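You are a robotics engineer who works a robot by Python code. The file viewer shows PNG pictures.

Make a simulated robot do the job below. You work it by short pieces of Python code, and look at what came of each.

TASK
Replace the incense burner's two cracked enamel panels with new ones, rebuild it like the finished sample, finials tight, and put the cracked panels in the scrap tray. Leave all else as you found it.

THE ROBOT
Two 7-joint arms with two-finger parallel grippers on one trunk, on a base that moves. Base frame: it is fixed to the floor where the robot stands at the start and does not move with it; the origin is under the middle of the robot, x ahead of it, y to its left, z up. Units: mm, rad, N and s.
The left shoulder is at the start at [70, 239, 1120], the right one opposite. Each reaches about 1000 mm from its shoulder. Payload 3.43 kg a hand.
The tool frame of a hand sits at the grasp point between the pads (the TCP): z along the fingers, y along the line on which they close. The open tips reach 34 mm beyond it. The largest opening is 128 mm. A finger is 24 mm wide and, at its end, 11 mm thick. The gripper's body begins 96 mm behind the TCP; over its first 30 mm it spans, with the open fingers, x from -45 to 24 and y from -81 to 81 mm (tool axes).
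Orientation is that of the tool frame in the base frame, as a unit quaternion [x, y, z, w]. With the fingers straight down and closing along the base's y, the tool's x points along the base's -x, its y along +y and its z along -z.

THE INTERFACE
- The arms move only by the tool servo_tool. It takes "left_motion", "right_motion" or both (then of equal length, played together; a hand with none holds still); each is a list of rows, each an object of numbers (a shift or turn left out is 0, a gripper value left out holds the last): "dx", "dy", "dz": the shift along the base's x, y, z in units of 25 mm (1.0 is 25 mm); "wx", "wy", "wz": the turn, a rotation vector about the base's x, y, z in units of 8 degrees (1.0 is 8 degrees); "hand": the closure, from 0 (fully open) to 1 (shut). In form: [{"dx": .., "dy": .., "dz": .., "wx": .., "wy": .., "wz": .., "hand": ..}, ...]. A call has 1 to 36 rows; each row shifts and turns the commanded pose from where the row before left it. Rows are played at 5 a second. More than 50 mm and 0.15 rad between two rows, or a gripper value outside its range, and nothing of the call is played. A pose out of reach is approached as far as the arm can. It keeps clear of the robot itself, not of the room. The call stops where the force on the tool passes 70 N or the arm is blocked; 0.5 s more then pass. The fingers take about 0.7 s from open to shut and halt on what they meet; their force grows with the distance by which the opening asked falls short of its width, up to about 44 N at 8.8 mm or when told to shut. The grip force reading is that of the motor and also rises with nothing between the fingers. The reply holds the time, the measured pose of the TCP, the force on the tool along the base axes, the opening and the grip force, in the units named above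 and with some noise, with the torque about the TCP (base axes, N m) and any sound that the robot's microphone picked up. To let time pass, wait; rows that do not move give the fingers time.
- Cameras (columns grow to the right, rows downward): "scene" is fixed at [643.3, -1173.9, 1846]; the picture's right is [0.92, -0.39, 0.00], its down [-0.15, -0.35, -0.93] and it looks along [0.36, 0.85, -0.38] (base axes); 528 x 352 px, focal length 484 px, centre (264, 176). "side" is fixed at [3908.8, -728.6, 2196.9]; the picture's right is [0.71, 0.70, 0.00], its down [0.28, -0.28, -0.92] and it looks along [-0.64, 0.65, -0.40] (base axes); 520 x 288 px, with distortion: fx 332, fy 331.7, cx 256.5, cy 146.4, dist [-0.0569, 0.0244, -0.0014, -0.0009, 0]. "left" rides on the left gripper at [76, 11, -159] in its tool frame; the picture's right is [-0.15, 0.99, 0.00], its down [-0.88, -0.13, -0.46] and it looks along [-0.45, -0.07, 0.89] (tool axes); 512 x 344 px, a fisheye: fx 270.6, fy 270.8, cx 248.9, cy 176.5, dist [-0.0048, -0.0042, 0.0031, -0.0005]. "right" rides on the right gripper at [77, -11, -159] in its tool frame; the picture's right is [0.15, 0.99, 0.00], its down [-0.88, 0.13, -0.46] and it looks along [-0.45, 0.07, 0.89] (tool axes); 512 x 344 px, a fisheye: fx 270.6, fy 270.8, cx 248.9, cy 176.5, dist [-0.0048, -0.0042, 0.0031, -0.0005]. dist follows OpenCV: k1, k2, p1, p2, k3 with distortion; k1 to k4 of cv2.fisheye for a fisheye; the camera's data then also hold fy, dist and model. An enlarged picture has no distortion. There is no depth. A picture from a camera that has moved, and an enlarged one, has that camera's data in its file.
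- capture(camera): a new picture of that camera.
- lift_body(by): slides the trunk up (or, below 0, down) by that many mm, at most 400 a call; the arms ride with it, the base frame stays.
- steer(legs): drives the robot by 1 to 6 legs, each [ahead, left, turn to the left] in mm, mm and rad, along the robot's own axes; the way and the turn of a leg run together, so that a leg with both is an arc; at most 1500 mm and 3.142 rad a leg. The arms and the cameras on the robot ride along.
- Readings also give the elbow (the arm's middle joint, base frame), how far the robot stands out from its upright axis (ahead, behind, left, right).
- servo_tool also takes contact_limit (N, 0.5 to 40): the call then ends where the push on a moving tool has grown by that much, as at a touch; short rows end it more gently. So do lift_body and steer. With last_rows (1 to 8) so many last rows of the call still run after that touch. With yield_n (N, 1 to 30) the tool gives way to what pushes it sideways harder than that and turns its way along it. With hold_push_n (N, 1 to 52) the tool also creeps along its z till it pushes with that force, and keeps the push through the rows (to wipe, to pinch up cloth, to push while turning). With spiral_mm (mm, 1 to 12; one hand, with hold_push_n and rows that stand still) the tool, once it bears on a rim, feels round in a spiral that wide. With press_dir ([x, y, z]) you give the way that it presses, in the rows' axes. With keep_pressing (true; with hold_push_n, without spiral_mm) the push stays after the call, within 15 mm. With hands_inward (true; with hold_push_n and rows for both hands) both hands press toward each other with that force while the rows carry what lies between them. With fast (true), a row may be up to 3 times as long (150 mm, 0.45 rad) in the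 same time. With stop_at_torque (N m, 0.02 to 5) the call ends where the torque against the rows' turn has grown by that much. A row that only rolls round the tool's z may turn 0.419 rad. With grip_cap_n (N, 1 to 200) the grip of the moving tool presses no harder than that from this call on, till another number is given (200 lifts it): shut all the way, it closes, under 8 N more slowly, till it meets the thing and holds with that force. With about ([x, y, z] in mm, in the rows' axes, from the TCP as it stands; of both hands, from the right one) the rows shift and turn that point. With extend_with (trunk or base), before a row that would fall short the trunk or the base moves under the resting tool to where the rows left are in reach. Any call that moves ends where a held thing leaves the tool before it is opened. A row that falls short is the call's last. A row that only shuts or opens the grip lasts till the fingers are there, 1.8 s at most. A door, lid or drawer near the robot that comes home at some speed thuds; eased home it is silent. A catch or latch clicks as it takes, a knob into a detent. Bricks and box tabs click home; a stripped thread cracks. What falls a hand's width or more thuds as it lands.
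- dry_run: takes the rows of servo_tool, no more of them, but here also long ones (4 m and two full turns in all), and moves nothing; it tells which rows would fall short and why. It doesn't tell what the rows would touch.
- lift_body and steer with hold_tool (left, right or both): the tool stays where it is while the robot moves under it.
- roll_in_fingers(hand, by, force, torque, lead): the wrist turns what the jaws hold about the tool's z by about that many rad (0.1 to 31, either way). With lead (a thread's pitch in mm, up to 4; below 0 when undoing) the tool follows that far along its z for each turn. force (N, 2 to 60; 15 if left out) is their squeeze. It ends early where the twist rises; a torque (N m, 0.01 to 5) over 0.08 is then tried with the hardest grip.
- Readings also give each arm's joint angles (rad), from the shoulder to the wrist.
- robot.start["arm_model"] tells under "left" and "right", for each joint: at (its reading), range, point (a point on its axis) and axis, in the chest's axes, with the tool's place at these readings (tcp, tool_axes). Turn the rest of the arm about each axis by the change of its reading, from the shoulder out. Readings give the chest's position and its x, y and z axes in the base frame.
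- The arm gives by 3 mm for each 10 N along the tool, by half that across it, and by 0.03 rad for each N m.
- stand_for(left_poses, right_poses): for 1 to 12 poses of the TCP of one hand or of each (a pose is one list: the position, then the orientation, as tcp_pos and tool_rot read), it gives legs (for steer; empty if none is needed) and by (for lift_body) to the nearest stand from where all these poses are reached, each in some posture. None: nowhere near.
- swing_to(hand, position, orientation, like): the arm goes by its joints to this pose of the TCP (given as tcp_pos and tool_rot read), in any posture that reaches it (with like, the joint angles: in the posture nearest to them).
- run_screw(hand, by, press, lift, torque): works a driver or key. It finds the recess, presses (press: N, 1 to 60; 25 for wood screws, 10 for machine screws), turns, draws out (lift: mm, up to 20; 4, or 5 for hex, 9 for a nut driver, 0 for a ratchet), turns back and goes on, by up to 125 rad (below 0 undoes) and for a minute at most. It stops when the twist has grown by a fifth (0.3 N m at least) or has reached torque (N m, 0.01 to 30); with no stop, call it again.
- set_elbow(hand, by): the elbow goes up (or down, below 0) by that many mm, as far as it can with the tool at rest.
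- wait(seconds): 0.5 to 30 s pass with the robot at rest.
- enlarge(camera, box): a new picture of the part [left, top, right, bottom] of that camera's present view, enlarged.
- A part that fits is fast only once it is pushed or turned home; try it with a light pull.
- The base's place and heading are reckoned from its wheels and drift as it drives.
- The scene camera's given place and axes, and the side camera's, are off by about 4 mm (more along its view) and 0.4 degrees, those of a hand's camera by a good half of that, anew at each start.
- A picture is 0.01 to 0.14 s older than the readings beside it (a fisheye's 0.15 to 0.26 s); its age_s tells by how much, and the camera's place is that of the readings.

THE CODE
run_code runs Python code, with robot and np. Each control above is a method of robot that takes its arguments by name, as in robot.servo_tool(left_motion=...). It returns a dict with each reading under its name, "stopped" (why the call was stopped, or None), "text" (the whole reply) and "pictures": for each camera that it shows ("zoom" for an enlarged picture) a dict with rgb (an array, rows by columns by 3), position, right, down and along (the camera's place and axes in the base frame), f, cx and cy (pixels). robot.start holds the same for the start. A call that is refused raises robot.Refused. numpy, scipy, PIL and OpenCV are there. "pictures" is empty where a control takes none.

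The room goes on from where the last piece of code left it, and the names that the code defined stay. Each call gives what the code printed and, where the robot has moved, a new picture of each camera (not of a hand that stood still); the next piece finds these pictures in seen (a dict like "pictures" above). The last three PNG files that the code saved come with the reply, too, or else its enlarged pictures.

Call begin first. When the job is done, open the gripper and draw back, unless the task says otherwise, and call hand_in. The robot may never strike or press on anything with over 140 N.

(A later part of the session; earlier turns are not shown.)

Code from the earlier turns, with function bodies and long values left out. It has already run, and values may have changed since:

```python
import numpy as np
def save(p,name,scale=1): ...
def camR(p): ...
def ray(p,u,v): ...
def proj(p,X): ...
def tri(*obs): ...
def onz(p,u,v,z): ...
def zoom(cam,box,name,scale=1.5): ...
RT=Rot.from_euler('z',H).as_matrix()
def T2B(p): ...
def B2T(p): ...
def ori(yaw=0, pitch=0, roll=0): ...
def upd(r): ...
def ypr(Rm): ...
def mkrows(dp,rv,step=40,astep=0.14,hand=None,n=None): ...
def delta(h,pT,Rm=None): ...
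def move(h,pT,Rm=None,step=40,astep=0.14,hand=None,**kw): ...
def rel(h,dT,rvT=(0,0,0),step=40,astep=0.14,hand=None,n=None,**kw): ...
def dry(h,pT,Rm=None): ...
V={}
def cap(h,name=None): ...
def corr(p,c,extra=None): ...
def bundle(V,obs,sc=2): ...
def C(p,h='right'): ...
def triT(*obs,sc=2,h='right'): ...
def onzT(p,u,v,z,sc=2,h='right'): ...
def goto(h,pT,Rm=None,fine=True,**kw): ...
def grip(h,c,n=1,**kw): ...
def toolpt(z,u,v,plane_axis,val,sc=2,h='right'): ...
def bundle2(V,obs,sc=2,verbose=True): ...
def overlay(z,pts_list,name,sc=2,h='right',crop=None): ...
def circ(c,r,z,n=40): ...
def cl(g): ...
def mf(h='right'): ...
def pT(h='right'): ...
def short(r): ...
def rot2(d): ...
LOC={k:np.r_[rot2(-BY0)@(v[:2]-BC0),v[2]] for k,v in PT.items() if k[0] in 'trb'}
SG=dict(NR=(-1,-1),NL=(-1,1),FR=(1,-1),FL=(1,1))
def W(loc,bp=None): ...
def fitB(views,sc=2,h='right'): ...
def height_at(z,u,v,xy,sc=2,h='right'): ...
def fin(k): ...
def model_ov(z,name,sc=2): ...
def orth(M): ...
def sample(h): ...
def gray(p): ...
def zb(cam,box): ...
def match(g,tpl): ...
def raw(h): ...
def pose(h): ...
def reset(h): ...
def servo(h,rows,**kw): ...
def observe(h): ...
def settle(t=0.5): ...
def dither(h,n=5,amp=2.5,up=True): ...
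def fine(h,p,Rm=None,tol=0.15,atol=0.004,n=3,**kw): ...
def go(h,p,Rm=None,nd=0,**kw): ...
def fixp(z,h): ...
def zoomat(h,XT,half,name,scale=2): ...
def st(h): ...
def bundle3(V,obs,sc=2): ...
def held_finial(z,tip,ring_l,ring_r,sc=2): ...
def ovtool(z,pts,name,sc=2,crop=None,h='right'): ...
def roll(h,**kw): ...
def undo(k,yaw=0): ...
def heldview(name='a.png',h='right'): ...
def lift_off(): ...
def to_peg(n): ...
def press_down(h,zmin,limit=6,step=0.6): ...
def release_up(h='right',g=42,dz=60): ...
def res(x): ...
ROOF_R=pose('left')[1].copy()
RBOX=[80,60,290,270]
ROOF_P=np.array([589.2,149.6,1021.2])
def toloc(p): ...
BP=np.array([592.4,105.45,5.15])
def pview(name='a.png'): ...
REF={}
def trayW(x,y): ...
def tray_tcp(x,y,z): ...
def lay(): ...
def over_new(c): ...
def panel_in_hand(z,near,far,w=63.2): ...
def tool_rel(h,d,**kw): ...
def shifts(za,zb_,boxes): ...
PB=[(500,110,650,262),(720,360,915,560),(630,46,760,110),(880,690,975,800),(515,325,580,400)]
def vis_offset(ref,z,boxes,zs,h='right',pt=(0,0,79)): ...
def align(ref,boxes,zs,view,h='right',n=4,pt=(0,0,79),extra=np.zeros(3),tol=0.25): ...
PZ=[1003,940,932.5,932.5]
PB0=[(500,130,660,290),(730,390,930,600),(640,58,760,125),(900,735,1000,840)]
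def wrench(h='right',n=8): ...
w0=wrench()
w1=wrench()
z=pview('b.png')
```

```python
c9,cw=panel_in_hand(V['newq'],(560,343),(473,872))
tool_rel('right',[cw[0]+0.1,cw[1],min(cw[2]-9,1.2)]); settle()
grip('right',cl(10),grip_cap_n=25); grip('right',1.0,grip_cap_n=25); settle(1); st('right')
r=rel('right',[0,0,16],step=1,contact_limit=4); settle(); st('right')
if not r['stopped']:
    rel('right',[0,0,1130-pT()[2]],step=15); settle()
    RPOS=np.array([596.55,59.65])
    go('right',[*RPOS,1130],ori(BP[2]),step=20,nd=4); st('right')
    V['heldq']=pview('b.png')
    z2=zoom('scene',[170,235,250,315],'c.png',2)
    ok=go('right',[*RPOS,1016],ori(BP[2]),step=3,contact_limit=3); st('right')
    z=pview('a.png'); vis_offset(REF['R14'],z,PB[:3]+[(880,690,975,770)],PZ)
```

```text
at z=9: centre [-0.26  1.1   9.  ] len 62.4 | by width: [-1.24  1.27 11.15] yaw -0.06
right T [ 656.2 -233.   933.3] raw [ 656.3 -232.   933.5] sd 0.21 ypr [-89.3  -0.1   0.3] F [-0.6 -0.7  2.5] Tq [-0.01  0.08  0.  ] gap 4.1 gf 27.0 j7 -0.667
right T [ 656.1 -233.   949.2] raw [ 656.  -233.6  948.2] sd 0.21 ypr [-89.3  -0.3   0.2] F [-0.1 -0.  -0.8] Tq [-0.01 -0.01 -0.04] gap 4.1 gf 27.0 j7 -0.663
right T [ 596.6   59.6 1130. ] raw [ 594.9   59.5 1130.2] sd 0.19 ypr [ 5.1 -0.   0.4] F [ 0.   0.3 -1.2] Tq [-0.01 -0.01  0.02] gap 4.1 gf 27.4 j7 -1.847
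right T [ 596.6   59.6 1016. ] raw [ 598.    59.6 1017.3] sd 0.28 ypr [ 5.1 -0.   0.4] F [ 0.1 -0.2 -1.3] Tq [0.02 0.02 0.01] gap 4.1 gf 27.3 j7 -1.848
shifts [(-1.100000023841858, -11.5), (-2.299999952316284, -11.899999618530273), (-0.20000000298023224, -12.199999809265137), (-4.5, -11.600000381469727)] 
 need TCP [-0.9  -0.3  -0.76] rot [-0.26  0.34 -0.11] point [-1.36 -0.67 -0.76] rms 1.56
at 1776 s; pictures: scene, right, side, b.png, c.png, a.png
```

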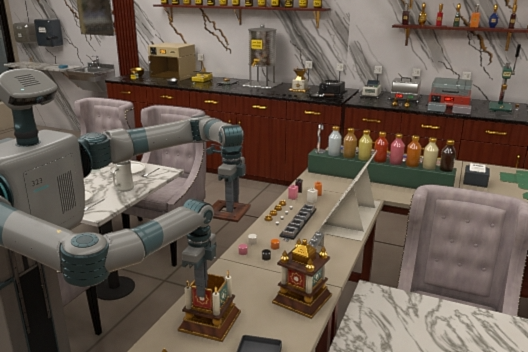

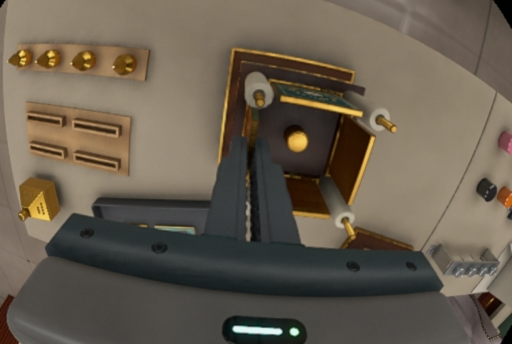

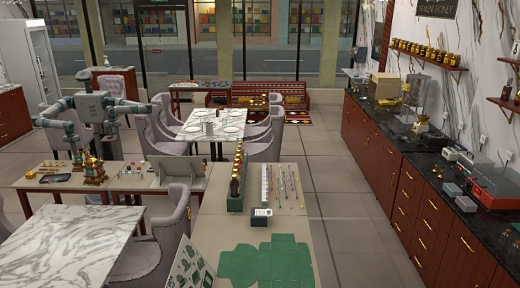

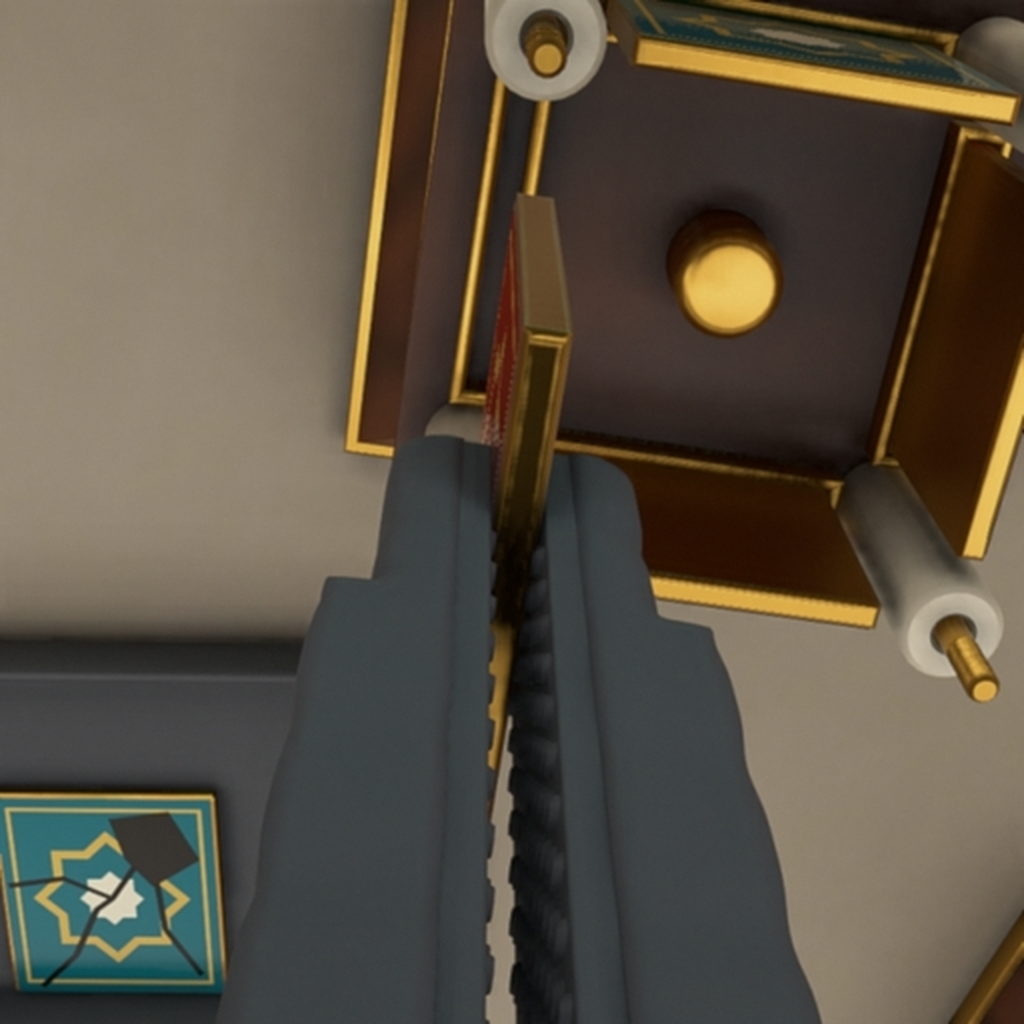

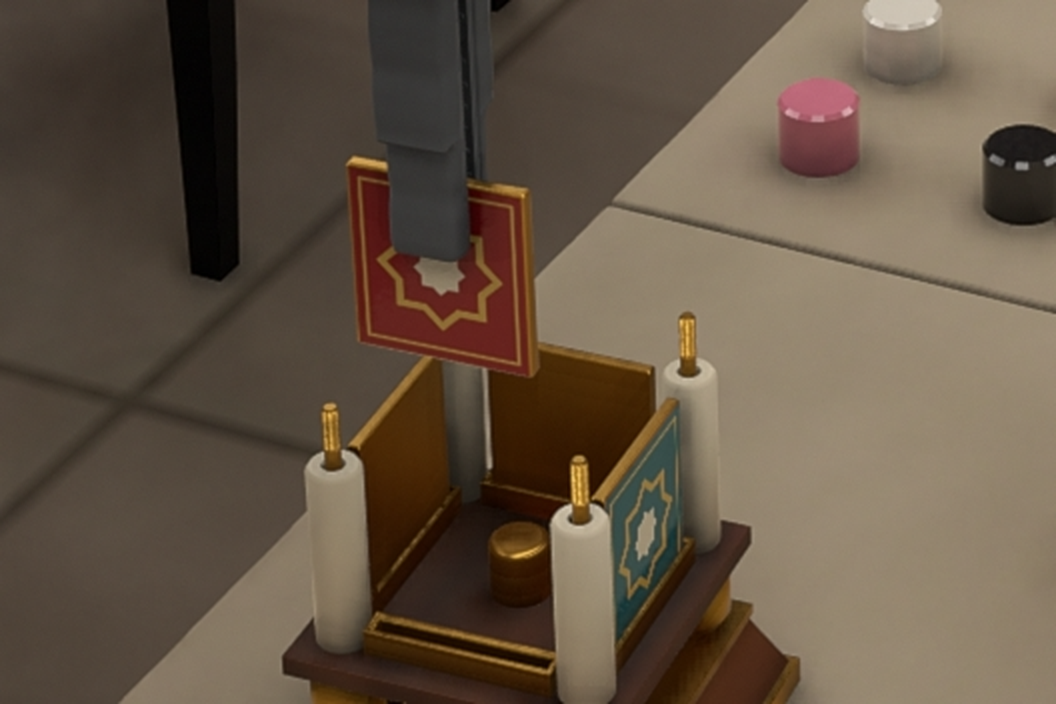

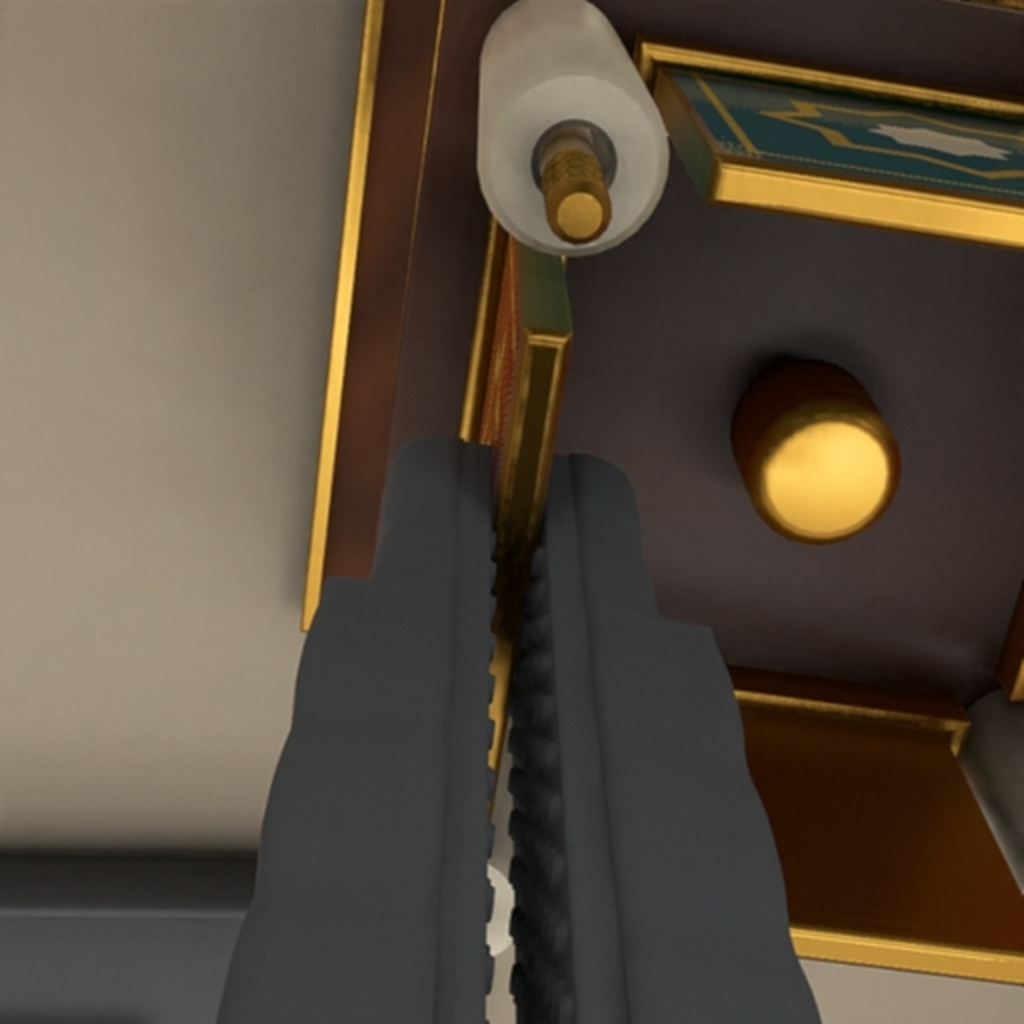

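```python
PBR=PB[:3]+[(880,690,975,770)]
z=align(REF['R14'],PBR,PZ,pview,extra=np.array([0.5,0.1,0]),n=5)
def ease_down(h,zmin,step=1.5,w=-0.7,limit=5,stopF=2.5,gain=0.15):
    for i in range(40):
        if pT(h)[2]<=zmin: break
        r=rel(h,[0,0,-step],step=0.5,contact_limit=limit); settle(0.7); st(h); F=mf(h)
        if np.linalg.norm(F[:2])>0.9: rel(h,np.r_[np.clip(F[:2]*gain,-0.4,0.4),0]); settle(0.5)
        if r['stopped'] or F[2]-w>stopF: break
ease_down('right',999)
z=pview('a.png'); vis_offset(REF['R0'],z,PB0[:3]+[(900,735,1000,815)],PZ)
z2=zoom('scene',[170,245,250,315],'b.png',2)
```

```text
shifts [(-1.100000023841858, -11.5), (-2.299999952316284, -11.899999618530273), (-0.20000000298023224, -12.199999809265137), (-4.5, -11.600000381469727)] 
 need TCP [-0.9  -0.3  -0.76] rot [-0.26  0.34 -0.11] point [-1.36 -0.67 -0.76] rms 1.56
shifts [(5.699999809265137, -7.400000095367432), (9.100000381469727, -2.299999952316284), (10.899999618530273, -4.900000095367432), (8.100000381469727, 0.30000001192092896)] 
 need TCP [-0.96  0.21  0.72] rot [ 0.46 -0.   -0.07] point [-0.96  0.85  0.71] rms 1.45
shifts [(-4.0, 2.0), (-3.200000047683716, -0.800000011920929), (-1.600000023841858, -0.800000011920929), (-4.699999809265137, -0.8999999761581421)] 
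 need TCP [ 0.25 -0.31 -0.05] rot [-0.12  0.16 -0.07] point [ 0.03 -0.47 -0.05] rms 1.55
shifts [(0.4000000059604645, -4.599999904632568), (0.800000011920929, -5.0), (2.0999999046325684, -6.099999904632568), (-0.699999988079071, -4.099999904632568)] 
 need TCP [-0.49 -0.08  0.25] rot [-0.1   0.21 -0.06] point [-0.78 -0.21  0.25] rms 1.36
shifts [(0.20000000298023224, -4.800000190734863), (0.800000011920929, -5.099999904632568), (2.299999952316284, -6.5), (-0.8999999761581421, -4.0)] 
 need TCP [-0.52 -0.13  0.29] rot [-0.08  0.23 -0.09] point [-0.83 -0.24  0.29] rms 1.49
shifts [(2.4000000953674316, 1.2000000476837158), (2.700000047683716, 3.5999999046325684), (4.5, 4.099999904632568), (1.2000000476837158, 4.699999809265137)] 
 need TCP [ 0.01  0.25 -0.15] rot [ 0.19 -0.31 -0.07] point [ 0.44  0.52 -0.15] rms 1.6
right T [ 596.2   59.1 1014.6] raw [ 595.6   60.  1014.3] sd 0.22 ypr [ 5.1 -0.5  0. ] F [ 0.  -0.4 -0.6] Tq [-0.02  0.01 -0.01] gap 4.1 gf 27.5 j7 -1.855
right T [ 596.2   59.1 1013.1] raw [ 596.3   59.1 1012.5] sd 0.20 ypr [ 5.1 -0.5  0. ] F [-0.3 -0.  -0.8] Tq [ 0.01 -0.01  0.01] gap 4.1 gf 26.6 j7 -1.855
right T [ 596.    59.1 1011.5] raw [ 594.8   58.8 1011.4] sd 0.19 ypr [ 5.1 -0.6  0.2] F [0.6 0.4 0.1] Tq [ 0.   -0.03 -0.03] gap 4.1 gf 27.3 j7 -1.854
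right T [ 595.8   59.1 1010.2] raw [ 595.    58.7 1011.1] sd 0.18 ypr [ 5.1 -0.6  0.2] F [1.3 1.1 4.3] Tq [ 0.09 -0.   -0.04] gap 4.1 gf 27.6 j7 -1.854
shifts [(-7.0, -23.399999618530273), (-12.600000381469727, -22.299999237060547), (-4.099999904632568, -8.5), (-15.399999618530273, -25.799999237060547)] 
 need TCP [-0.24 -0.39 -9.32] rot [ 0.26 -0.28 -0.17] point [ 0.14 -0.04 -9.32] rms 2.59
at 1789 s; pictures: scene, right, side, a.png, b.png
```

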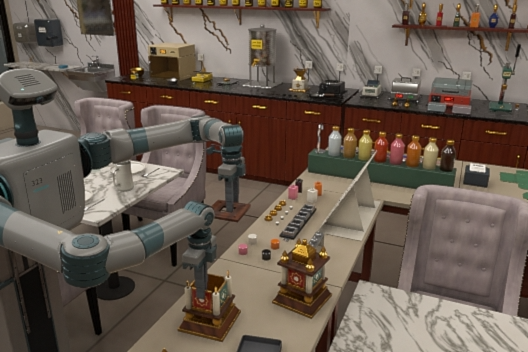

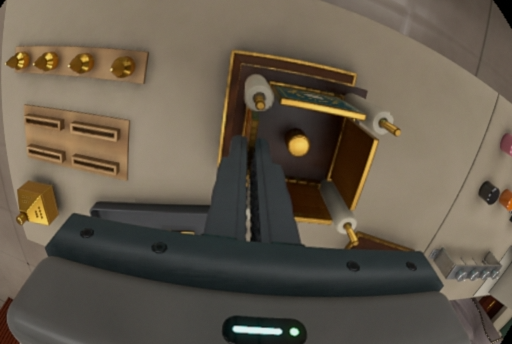

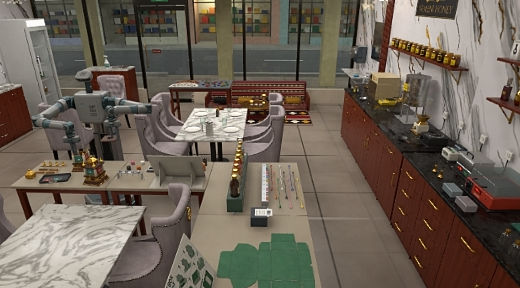

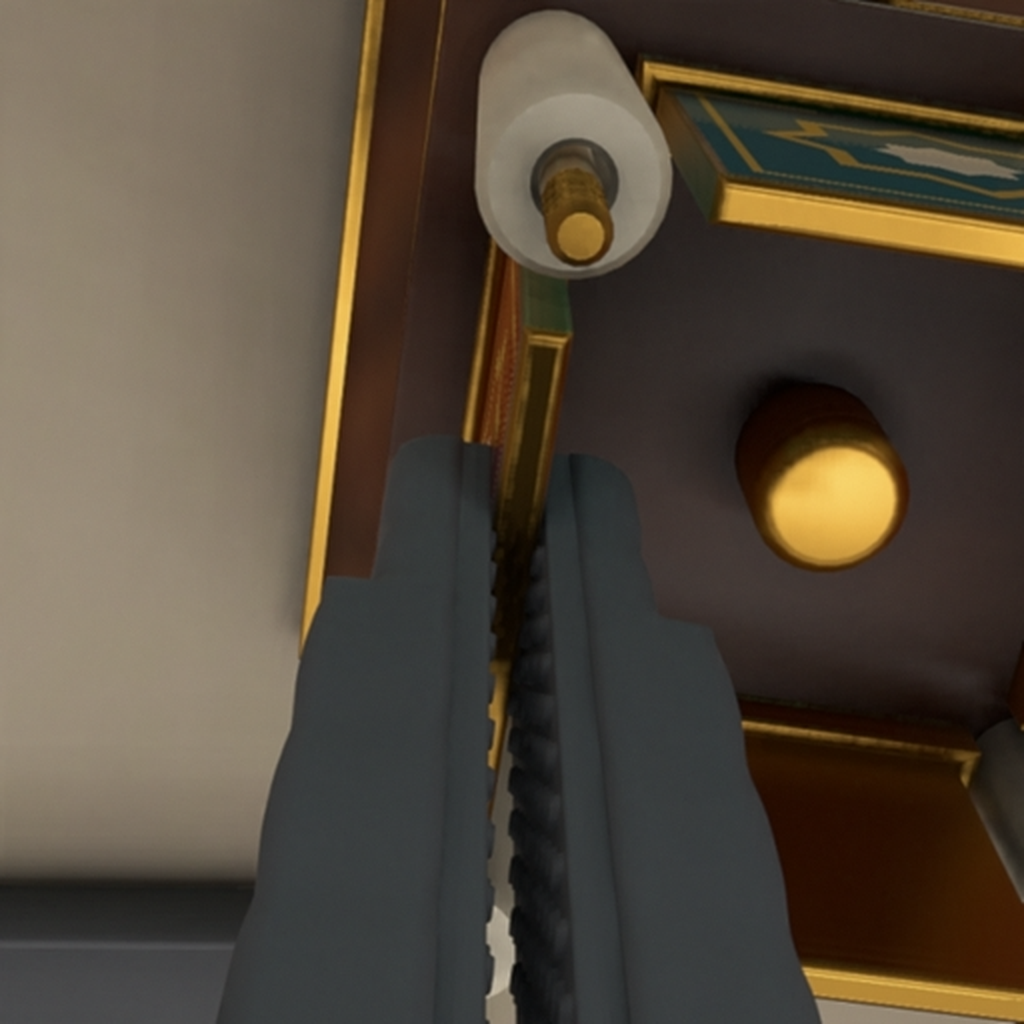

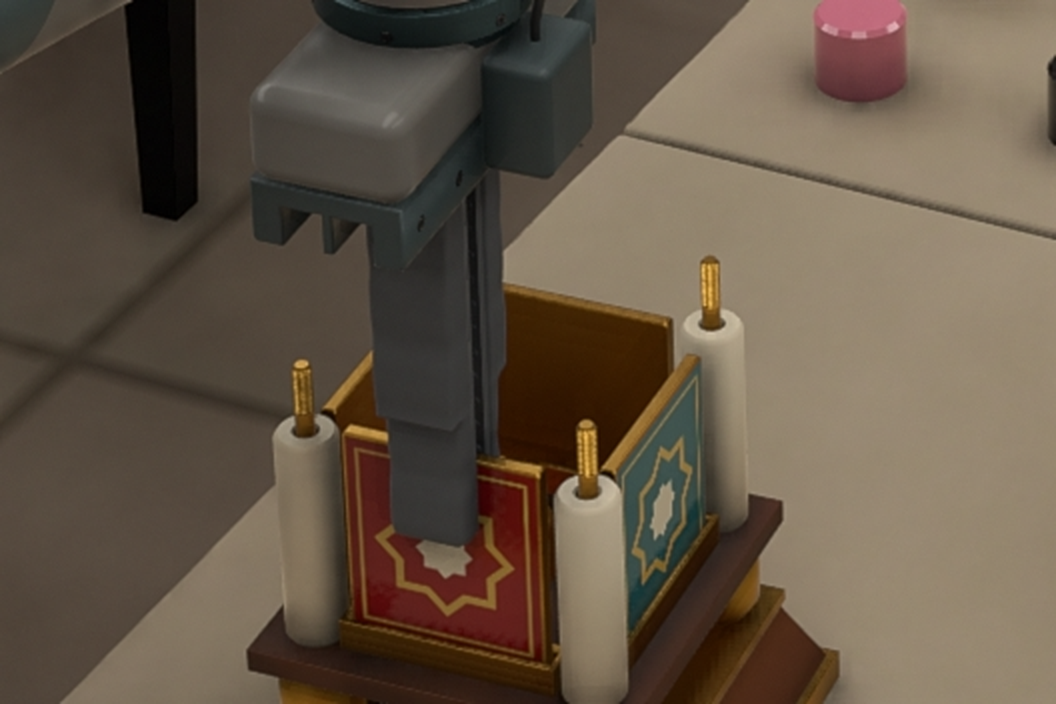

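```python
rel('right',[0,0,2.5]); settle(0.5); rel('right',[0.7,0.15,0],[0,-0.25,0]); settle(0.7)
z=pview('a.png'); vis_offset(REF['R14'],z,PBR,PZ)
ease_down('right',999)
z=pview('a.png'); vis_offset(REF['R0'],z,PB0[:3]+[(900,735,1000,815)],PZ)
z2=zoom('scene',[170,245,250,315],'b.png',2)
```

```text
shifts [(-3.9000000953674316, -4.400000095367432), (1.600000023841858, -0.30000001192092896), (0.10000000149011612, -6.599999904632568), (1.5, 3.299999952316284)] 
 need TCP [-0.95 -0.73  3.53] rot [-0.06  0.11 -0.02] point [-1.1  -0.8   3.53] rms 1.1
right T [ 596.6   59.5 1011.3] raw [ 595.7   59.8 1011.2] sd 0.18 ypr [ 5.2 -0.2  0.2] F [-0.1  0.1 -0.9] Tq [ 0.01  0.01 -0.03] gap 4.1 gf 27.1 j7 -1.85
right T [ 596.5   59.6 1009.9] raw [ 596.2   59.8 1011.2] sd 0.18 ypr [ 5.2 -0.3  0.2] F [-1.   0.5 -0.4] Tq [ 0.04  0.09 -0.02] gap 4.1 gf 27.4 j7 -1.855
right T [ 596.4   59.7 1008.5] raw [ 596.3   60.4 1009.1] sd 0.18 ypr [ 4.9 -0.2  0.3] F [ 0.4  1.2 -0.5] Tq [ 0.1   0.   -0.06] gap 4.1 gf 27.3 j7 -1.852
right T [ 596.4   59.7 1007. ] raw [ 595.5   59.6 1006.6] sd 0.18 ypr [ 5.1 -0.1  0.1] F [ 0.2  0.3 -0.7] Tq [-0.01 -0.05 -0.01] gap 4.1 gf 27.3 j7 -1.85
right T [ 596.4   59.7 1005.4] raw [ 596.2   59.6 1005.2] sd 0.17 ypr [ 5.1 -0.3  0. ] F [-0.5  0.2 -0.8] Tq [-0.    0.03  0.  ] gap 4.1 gf 27.0 j7 -1.855
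right T [ 596.5   59.9 1004. ] raw [ 597.6   61.3 1003.9] sd 0.17 ypr [ 5.1 -0.3  0. ] F [-1.2 -1.   0.6] Tq [-0.03  0.06 -0.06] gap 4.1 gf 27.2 j7 -1.855
right T [ 596.5   59.8 1002.6] raw [ 597.3   60.8 1003.9] sd 0.17 ypr [ 5.1 -0.1  0.1] F [ 1.2 -0.2  4.8] Tq [-0.02  0.01  0.01] gap 4.1 gf 27.3 j7 -1.854
shifts [(-5.900000095367432, -10.5), (-4.699999809265137, -10.600000381469727), (-2.700000047683716, -7.900000095367432), (-5.699999809265137, -10.699999809265137)] 
 need TCP [-0.43 -0.58 -2.12] rot [ 0.06  0.15 -0.03] point [-0.64 -0.49 -2.12] rms 1.24
at 1806 s; pictures: scene, right, side, a.png, b.png
```

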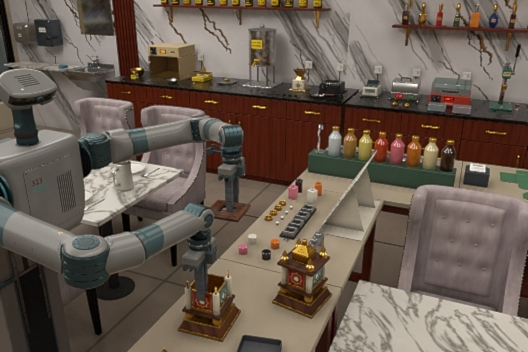

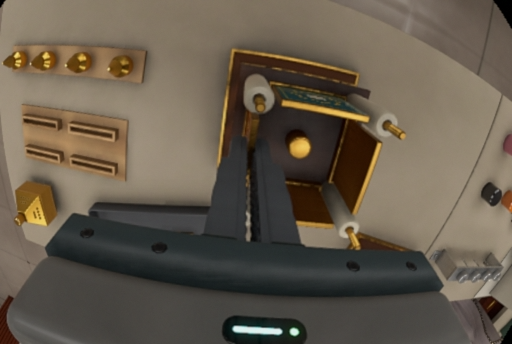

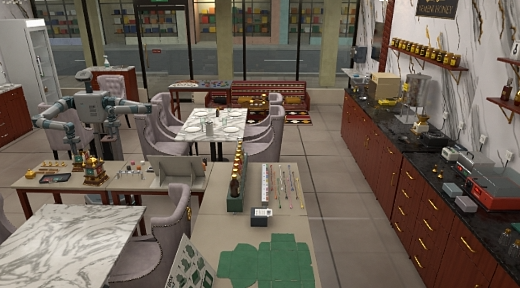

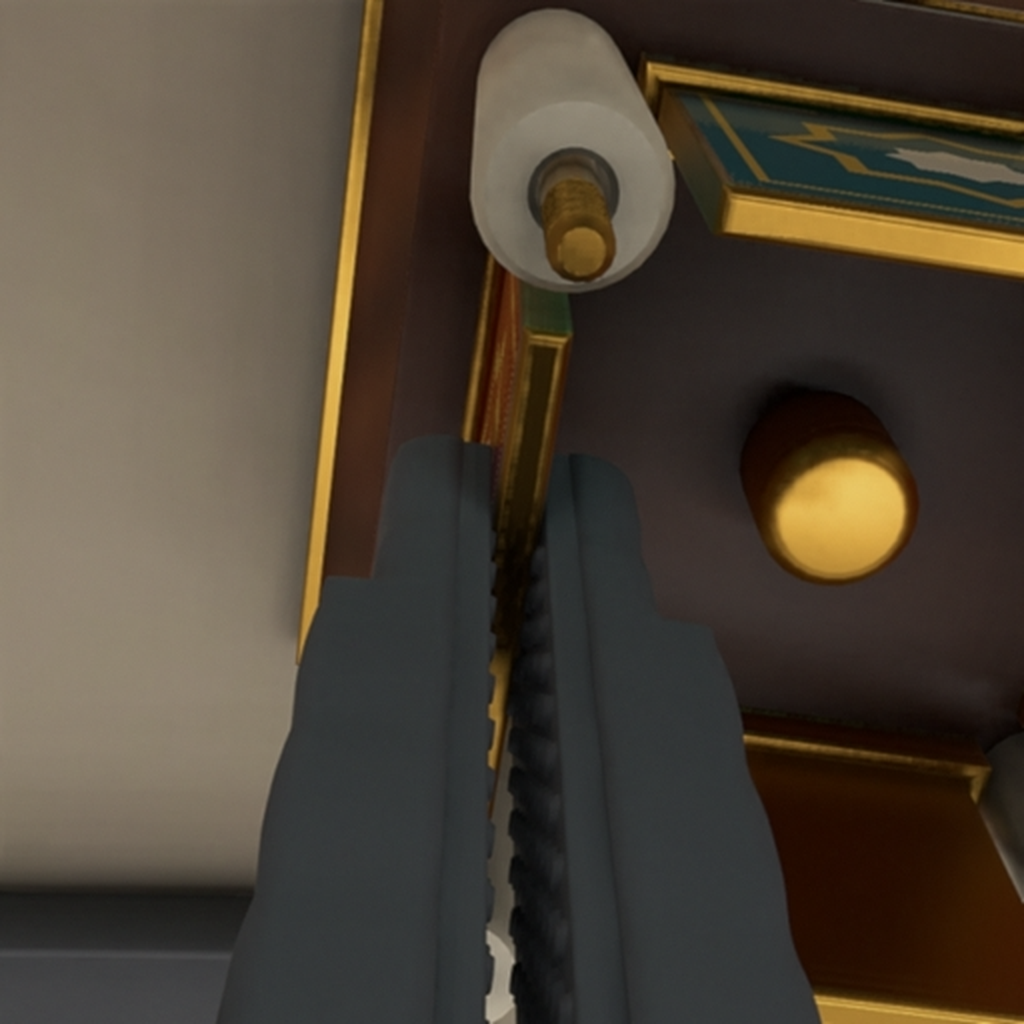

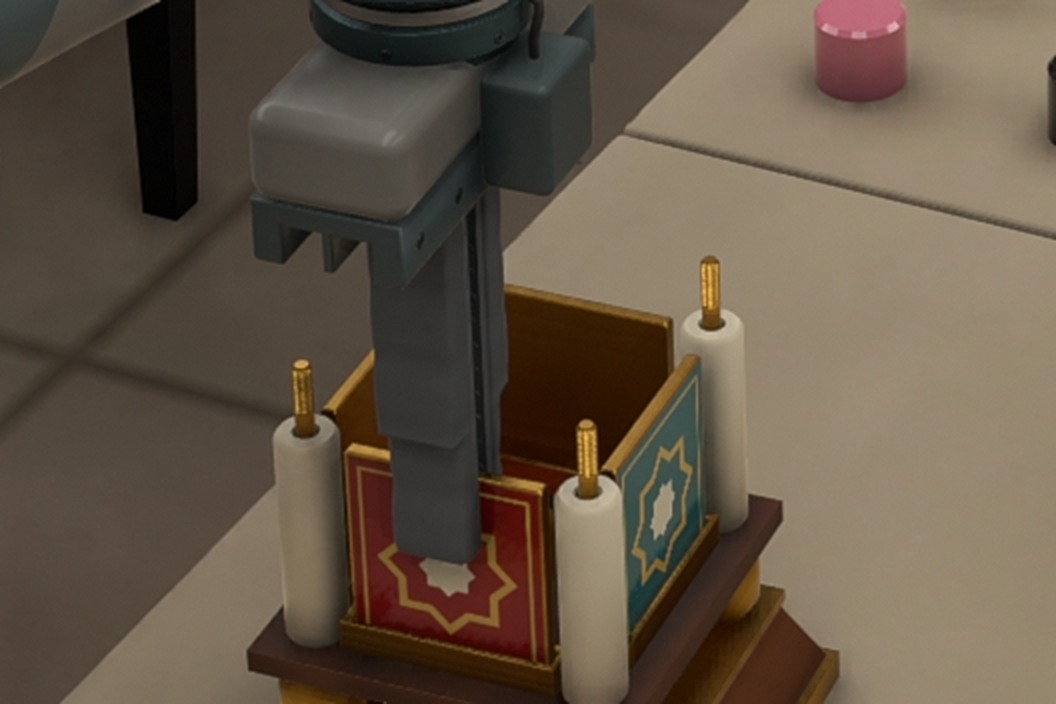

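```python
rel('right',[0,0,1.0]); servo('right',[dict(hand=cl(g)) for g in np.linspace(8,26,5)]); settle()
rel('right',[0,0,50],step=4,contact_limit=4); rel('right',[0,0,50],step=15); settle()
go('right',[592,105,1100],ori(0),nd=4,hand=0); V['c0']=zoomat('right',[592,105,975],80,'a.png')
pts=[W([s*46+t*2.2,u*31.6,993]) for s in(-1,1) for t in(-1,1) for u in(-1,1)]+[W([u*31.6,s*46+t*2.2,993]) for s in(-1,1) for t in(-1,1) for u in(-1,1)]
overlay(V['c0'],[pts,[W(LOC['s'+k]) for k in SG]],'a.png')
go('right',[440,70,1120],ori(0,15)); z=zoomat('right',[570,100,965],65,'b.png')
go('right',[540,-200,1130],ori(0))
z2=zoom('scene',[170,245,250,315],'c.png',2)
```

```text
at 1836 s; pictures: scene, right, side, a.png, b.png, c.png
```

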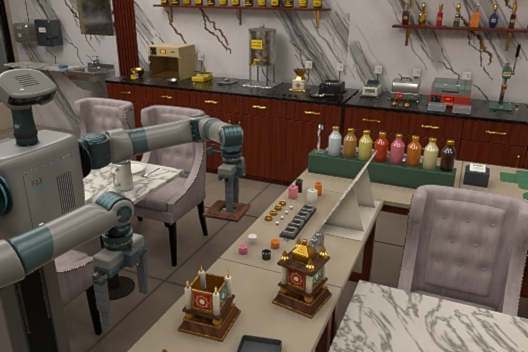

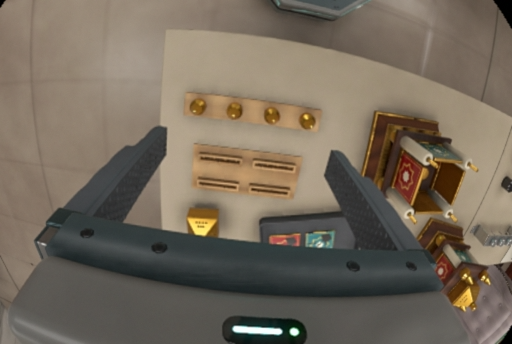

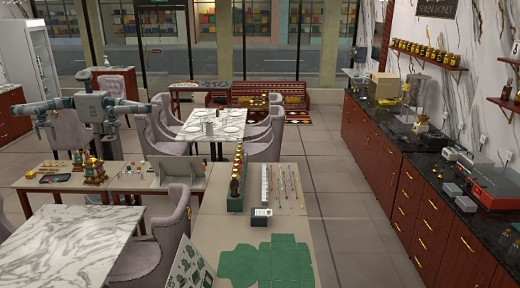

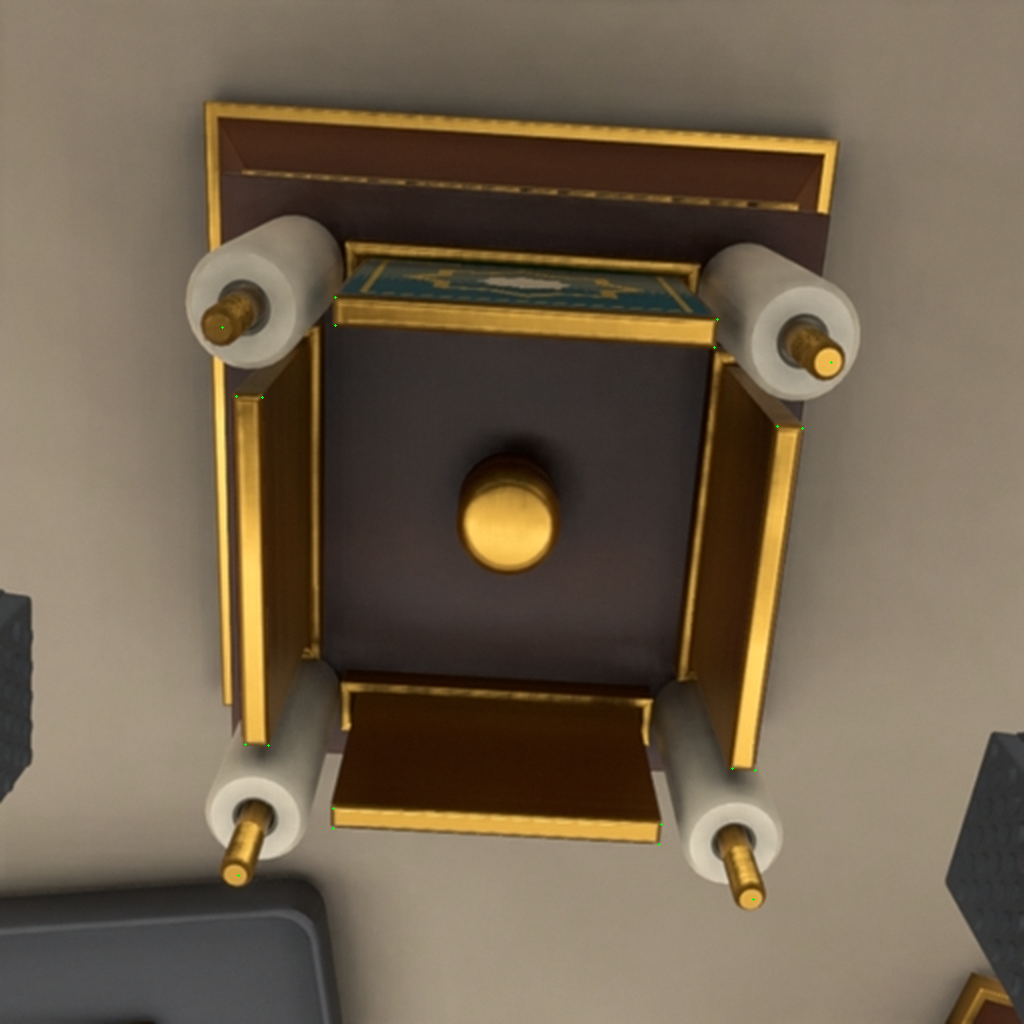

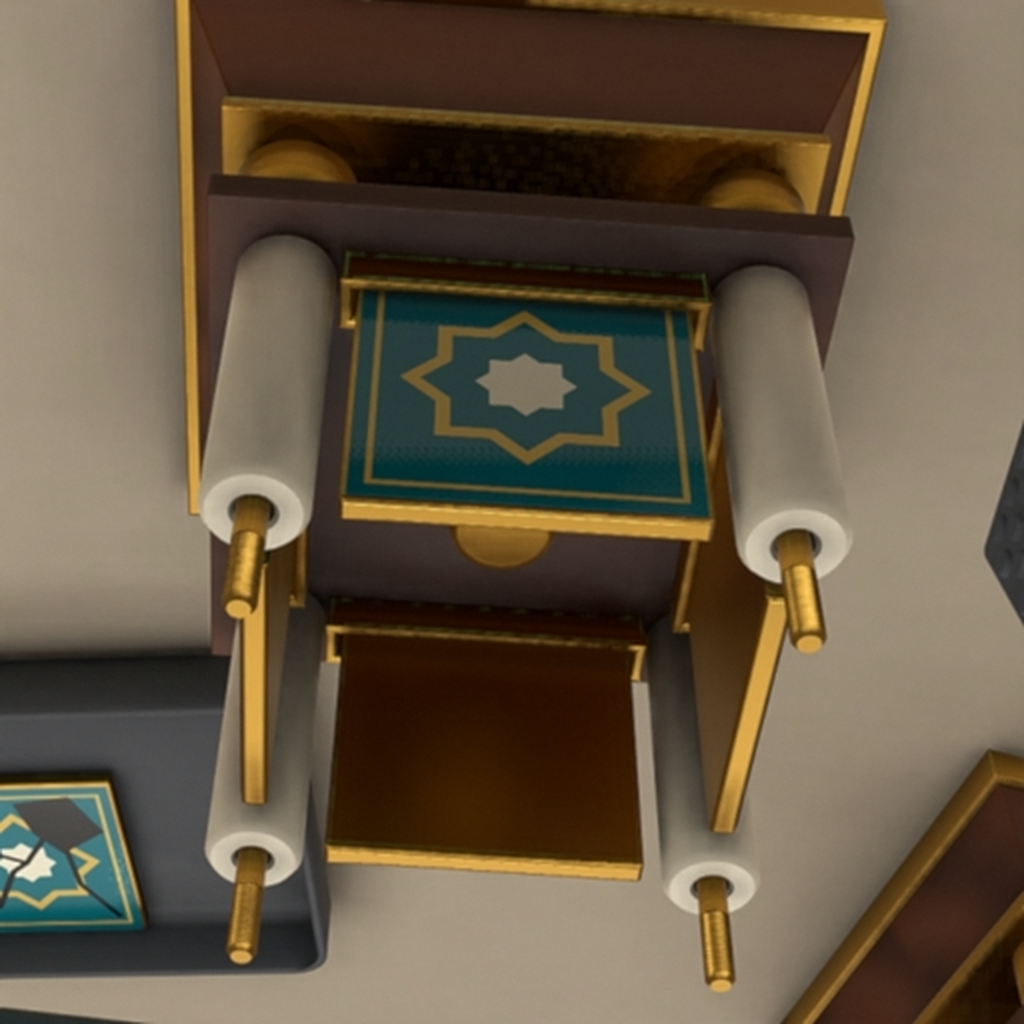

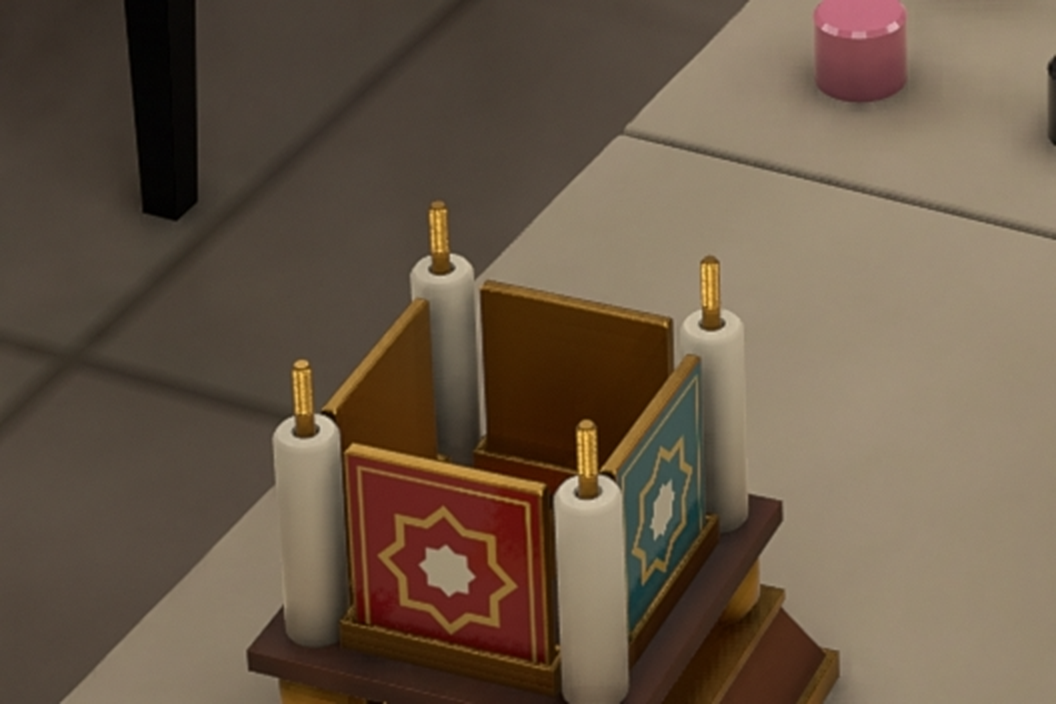

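```python
go('left',[589,160,1130],ROOF_R,step=25); go('left',[*ROOF_P[:2],1090],ROOF_R,nd=4,step=10)
go('left',[*ROOF_P[:2],1048.2],ROOF_R,step=3,contact_limit=3); st('left')
def rview(name='a.png'): return fixp(zoom('left',RBOX,name,2),'left')
z=rview()
print('roof in hand',shifts(V['roof27'],z,[(200,305,240,385),(850,735,920,780),(395,765,460,830),(390,430,450,490),(950,770,1000,820)]))
RB=[(850,24,930,80),(385,85,460,150),(355,150,430,185),(100,490,175,560),(150,610,265,700),(105,780,200,870)]; RZ=[860,860,923,868,862,872]
vis_offset(V['roof27'],z,RB,RZ,'left',pt=(0,-44,26))
```

```text
left T [ 589.2  149.6 1048.2] raw [ 590.2  149.5 1047.7] sd 0.22 ypr [ 5.1 -0.  -0.3] F [-0.1 -0.2 -0.5] Tq [ 0.02 -0.01  0.02] gap 38.6 gf 41.9 j7 -1.833
roof in hand [(np.float32(0.5), np.float32(0.3), 1.0), (np.float32(0.1), np.float32(0.0), 1.0), (np.float32(0.7), np.float32(-0.2), 0.99), (np.float32(0.3), np.float32(0.1), 1.0), (np.float32(0.2), np.float32(-0.1), 1.0)]
shifts [(2.5999999046325684, -1.5), (3.5999999046325684, 0.10000000149011612), (3.299999952316284, -2.4000000953674316), (5.599999904632568, -0.10000000149011612), (5.300000190734863, -0.20000000298023224), (7.599999904632568, 1.399999976158142)] 
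 need TCP [-1.    0.51 -0.15] rot [ 0.19 -0.15  0.27] point [-0.73  0.62 -0.28] rms 1.25
at 1857 s; pictures: scene, left, side, a.png
```

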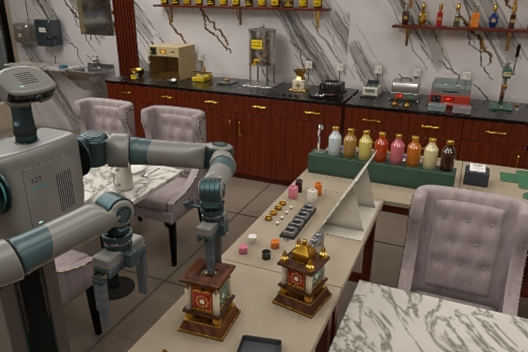

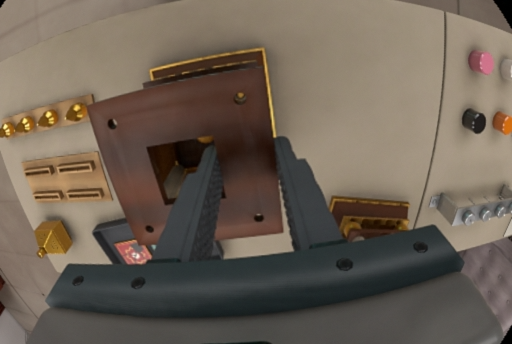

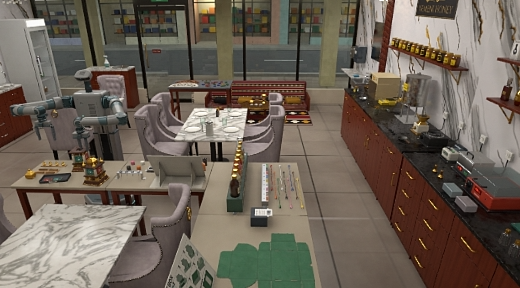

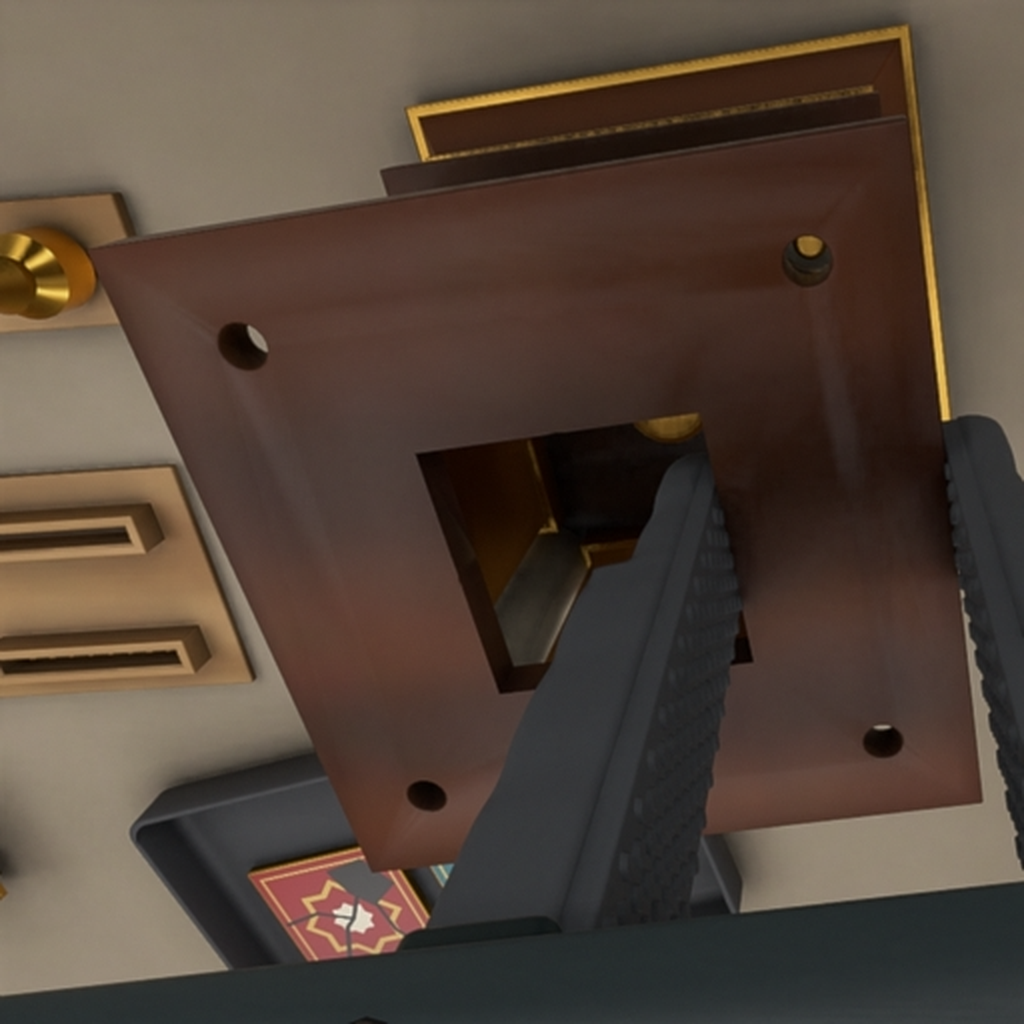

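```python
z=align(V['roof27'],RB,RZ,rview,'left',n=3,pt=(0,-44,26),tol=0.35)
ease_down('left',1035.5,step=2,w=-1.1,stopF=3)
z=rview('a.png')
```

```text
shifts [(2.5999999046325684, -1.5), (3.5999999046325684, 0.10000000149011612), (3.299999952316284, -2.4000000953674316), (5.599999904632568, -0.20000000298023224), (5.300000190734863, -0.20000000298023224), (7.599999904632568, 1.399999976158142)] 
 need TCP [-1.    0.51 -0.15] rot [ 0.19 -0.15  0.26] point [-0.73  0.61 -0.29] rms 1.26
shifts [(0.4000000059604645, 2.0999999046325684), (-0.8999999761581421, 0.30000001192092896), (-0.800000011920929, -0.6000000238418579), (-3.0999999046325684, -0.8999999761581421), (-2.5, -0.4000000059604645), (-2.0, 1.7000000476837158)] 
 need TCP [0.57 0.24 0.5 ] rot [-0.11  0.1  -0.16] point [0.4  0.18 0.57] rms 1.38
shifts [(-0.699999988079071, 2.299999952316284), (-1.2000000476837158, 0.30000001192092896), (-1.100000023841858, -0.800000011920929), (-3.0999999046325684, -1.7999999523162842), (-2.5999999046325684, -1.399999976158142), (-1.5, 0.6000000238418579)] 
 need TCP [ 0.47 -0.21 -0.12] rot [-0.07  0.06 -0.16] point [ 0.32 -0.26 -0.07] rms 1.41
shifts [(1.2000000476837158, 1.2999999523162842), (0.10000000149011612, -0.6000000238418579), (0.10000000149011612, -1.7999999523162842), (-2.200000047683716, -1.7999999523162842), (-1.899999976158142, -1.899999976158142), (-0.8999999761581421, 0.20000000298023224)] 
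 need TCP [0.35 0.39 0.05] rot [-0.1   0.1  -0.16] point [0.18 0.33 0.12] rms 1.36
left T [ 588.9  149.9 1046.3] raw [ 588.4  149.4 1045.8] sd 0.20 ypr [5.4 0.5 0.1] F [ 0.1 -0.1 -1.2] Tq [0.05 0.02 0.03] gap 38.6 gf 42.4 j7 -1.819
left T [ 588.8  149.9 1044.5] raw [ 589.   149.9 1045.6] sd 0.19 ypr [5.4 0.5 0.1] F [ 0.   0.2 -0.7] Tq [ 0.08 -0.03  0.07] gap 38.6 gf 42.1 j7 -1.819
left T [ 588.8  149.8 1042.5] raw [ 588.6  149.9 1042.7] sd 0.19 ypr [5.4 0.5 0.1] F [ 0.  -0.2 -1.3] Tq [ 0.01  0.   -0.01] gap 38.6 gf 41.9 j7 -1.819
left T [ 588.9  149.9 1040.6] raw [ 589.3  150.  1040.5] sd 0.18 ypr [5.4 0.5 0.1] F [-0.3  0.  -0.9] Tq [ 0.02 -0.03 -0.01] gap 38.6 gf 42.2 j7 -1.822
left T [ 588.8  149.8 1038.7] raw [ 587.1  149.4 1039.7] sd 0.17 ypr [5.4 0.5 0.1] F [-0.1 -0.2 -0.9] Tq [0.02 0.04 0.  ] gap 38.6 gf 42.0 j7 -1.82
left T [ 588.6  149.9 1036.7] raw [ 587.3  151.2 1035.7] sd 0.17 ypr [5.4 0.5 0.1] F [-0.2 -0.1 -1. ] Tq [ 0.06 -0.02  0.02] gap 38.6 gf 41.3 j7 -1.82
left T [ 588.6  149.9 1034.8] raw [ 588.4  149.6 1035.2] sd 0.17 ypr [5.4 0.5 0.1] F [ 0.  -0.2 -1.2] Tq [ 0.04  0.01 -0.02] gap 38.6 gf 41.9 j7 -1.82
at 1873 s; pictures: scene, left, side, a.png
```

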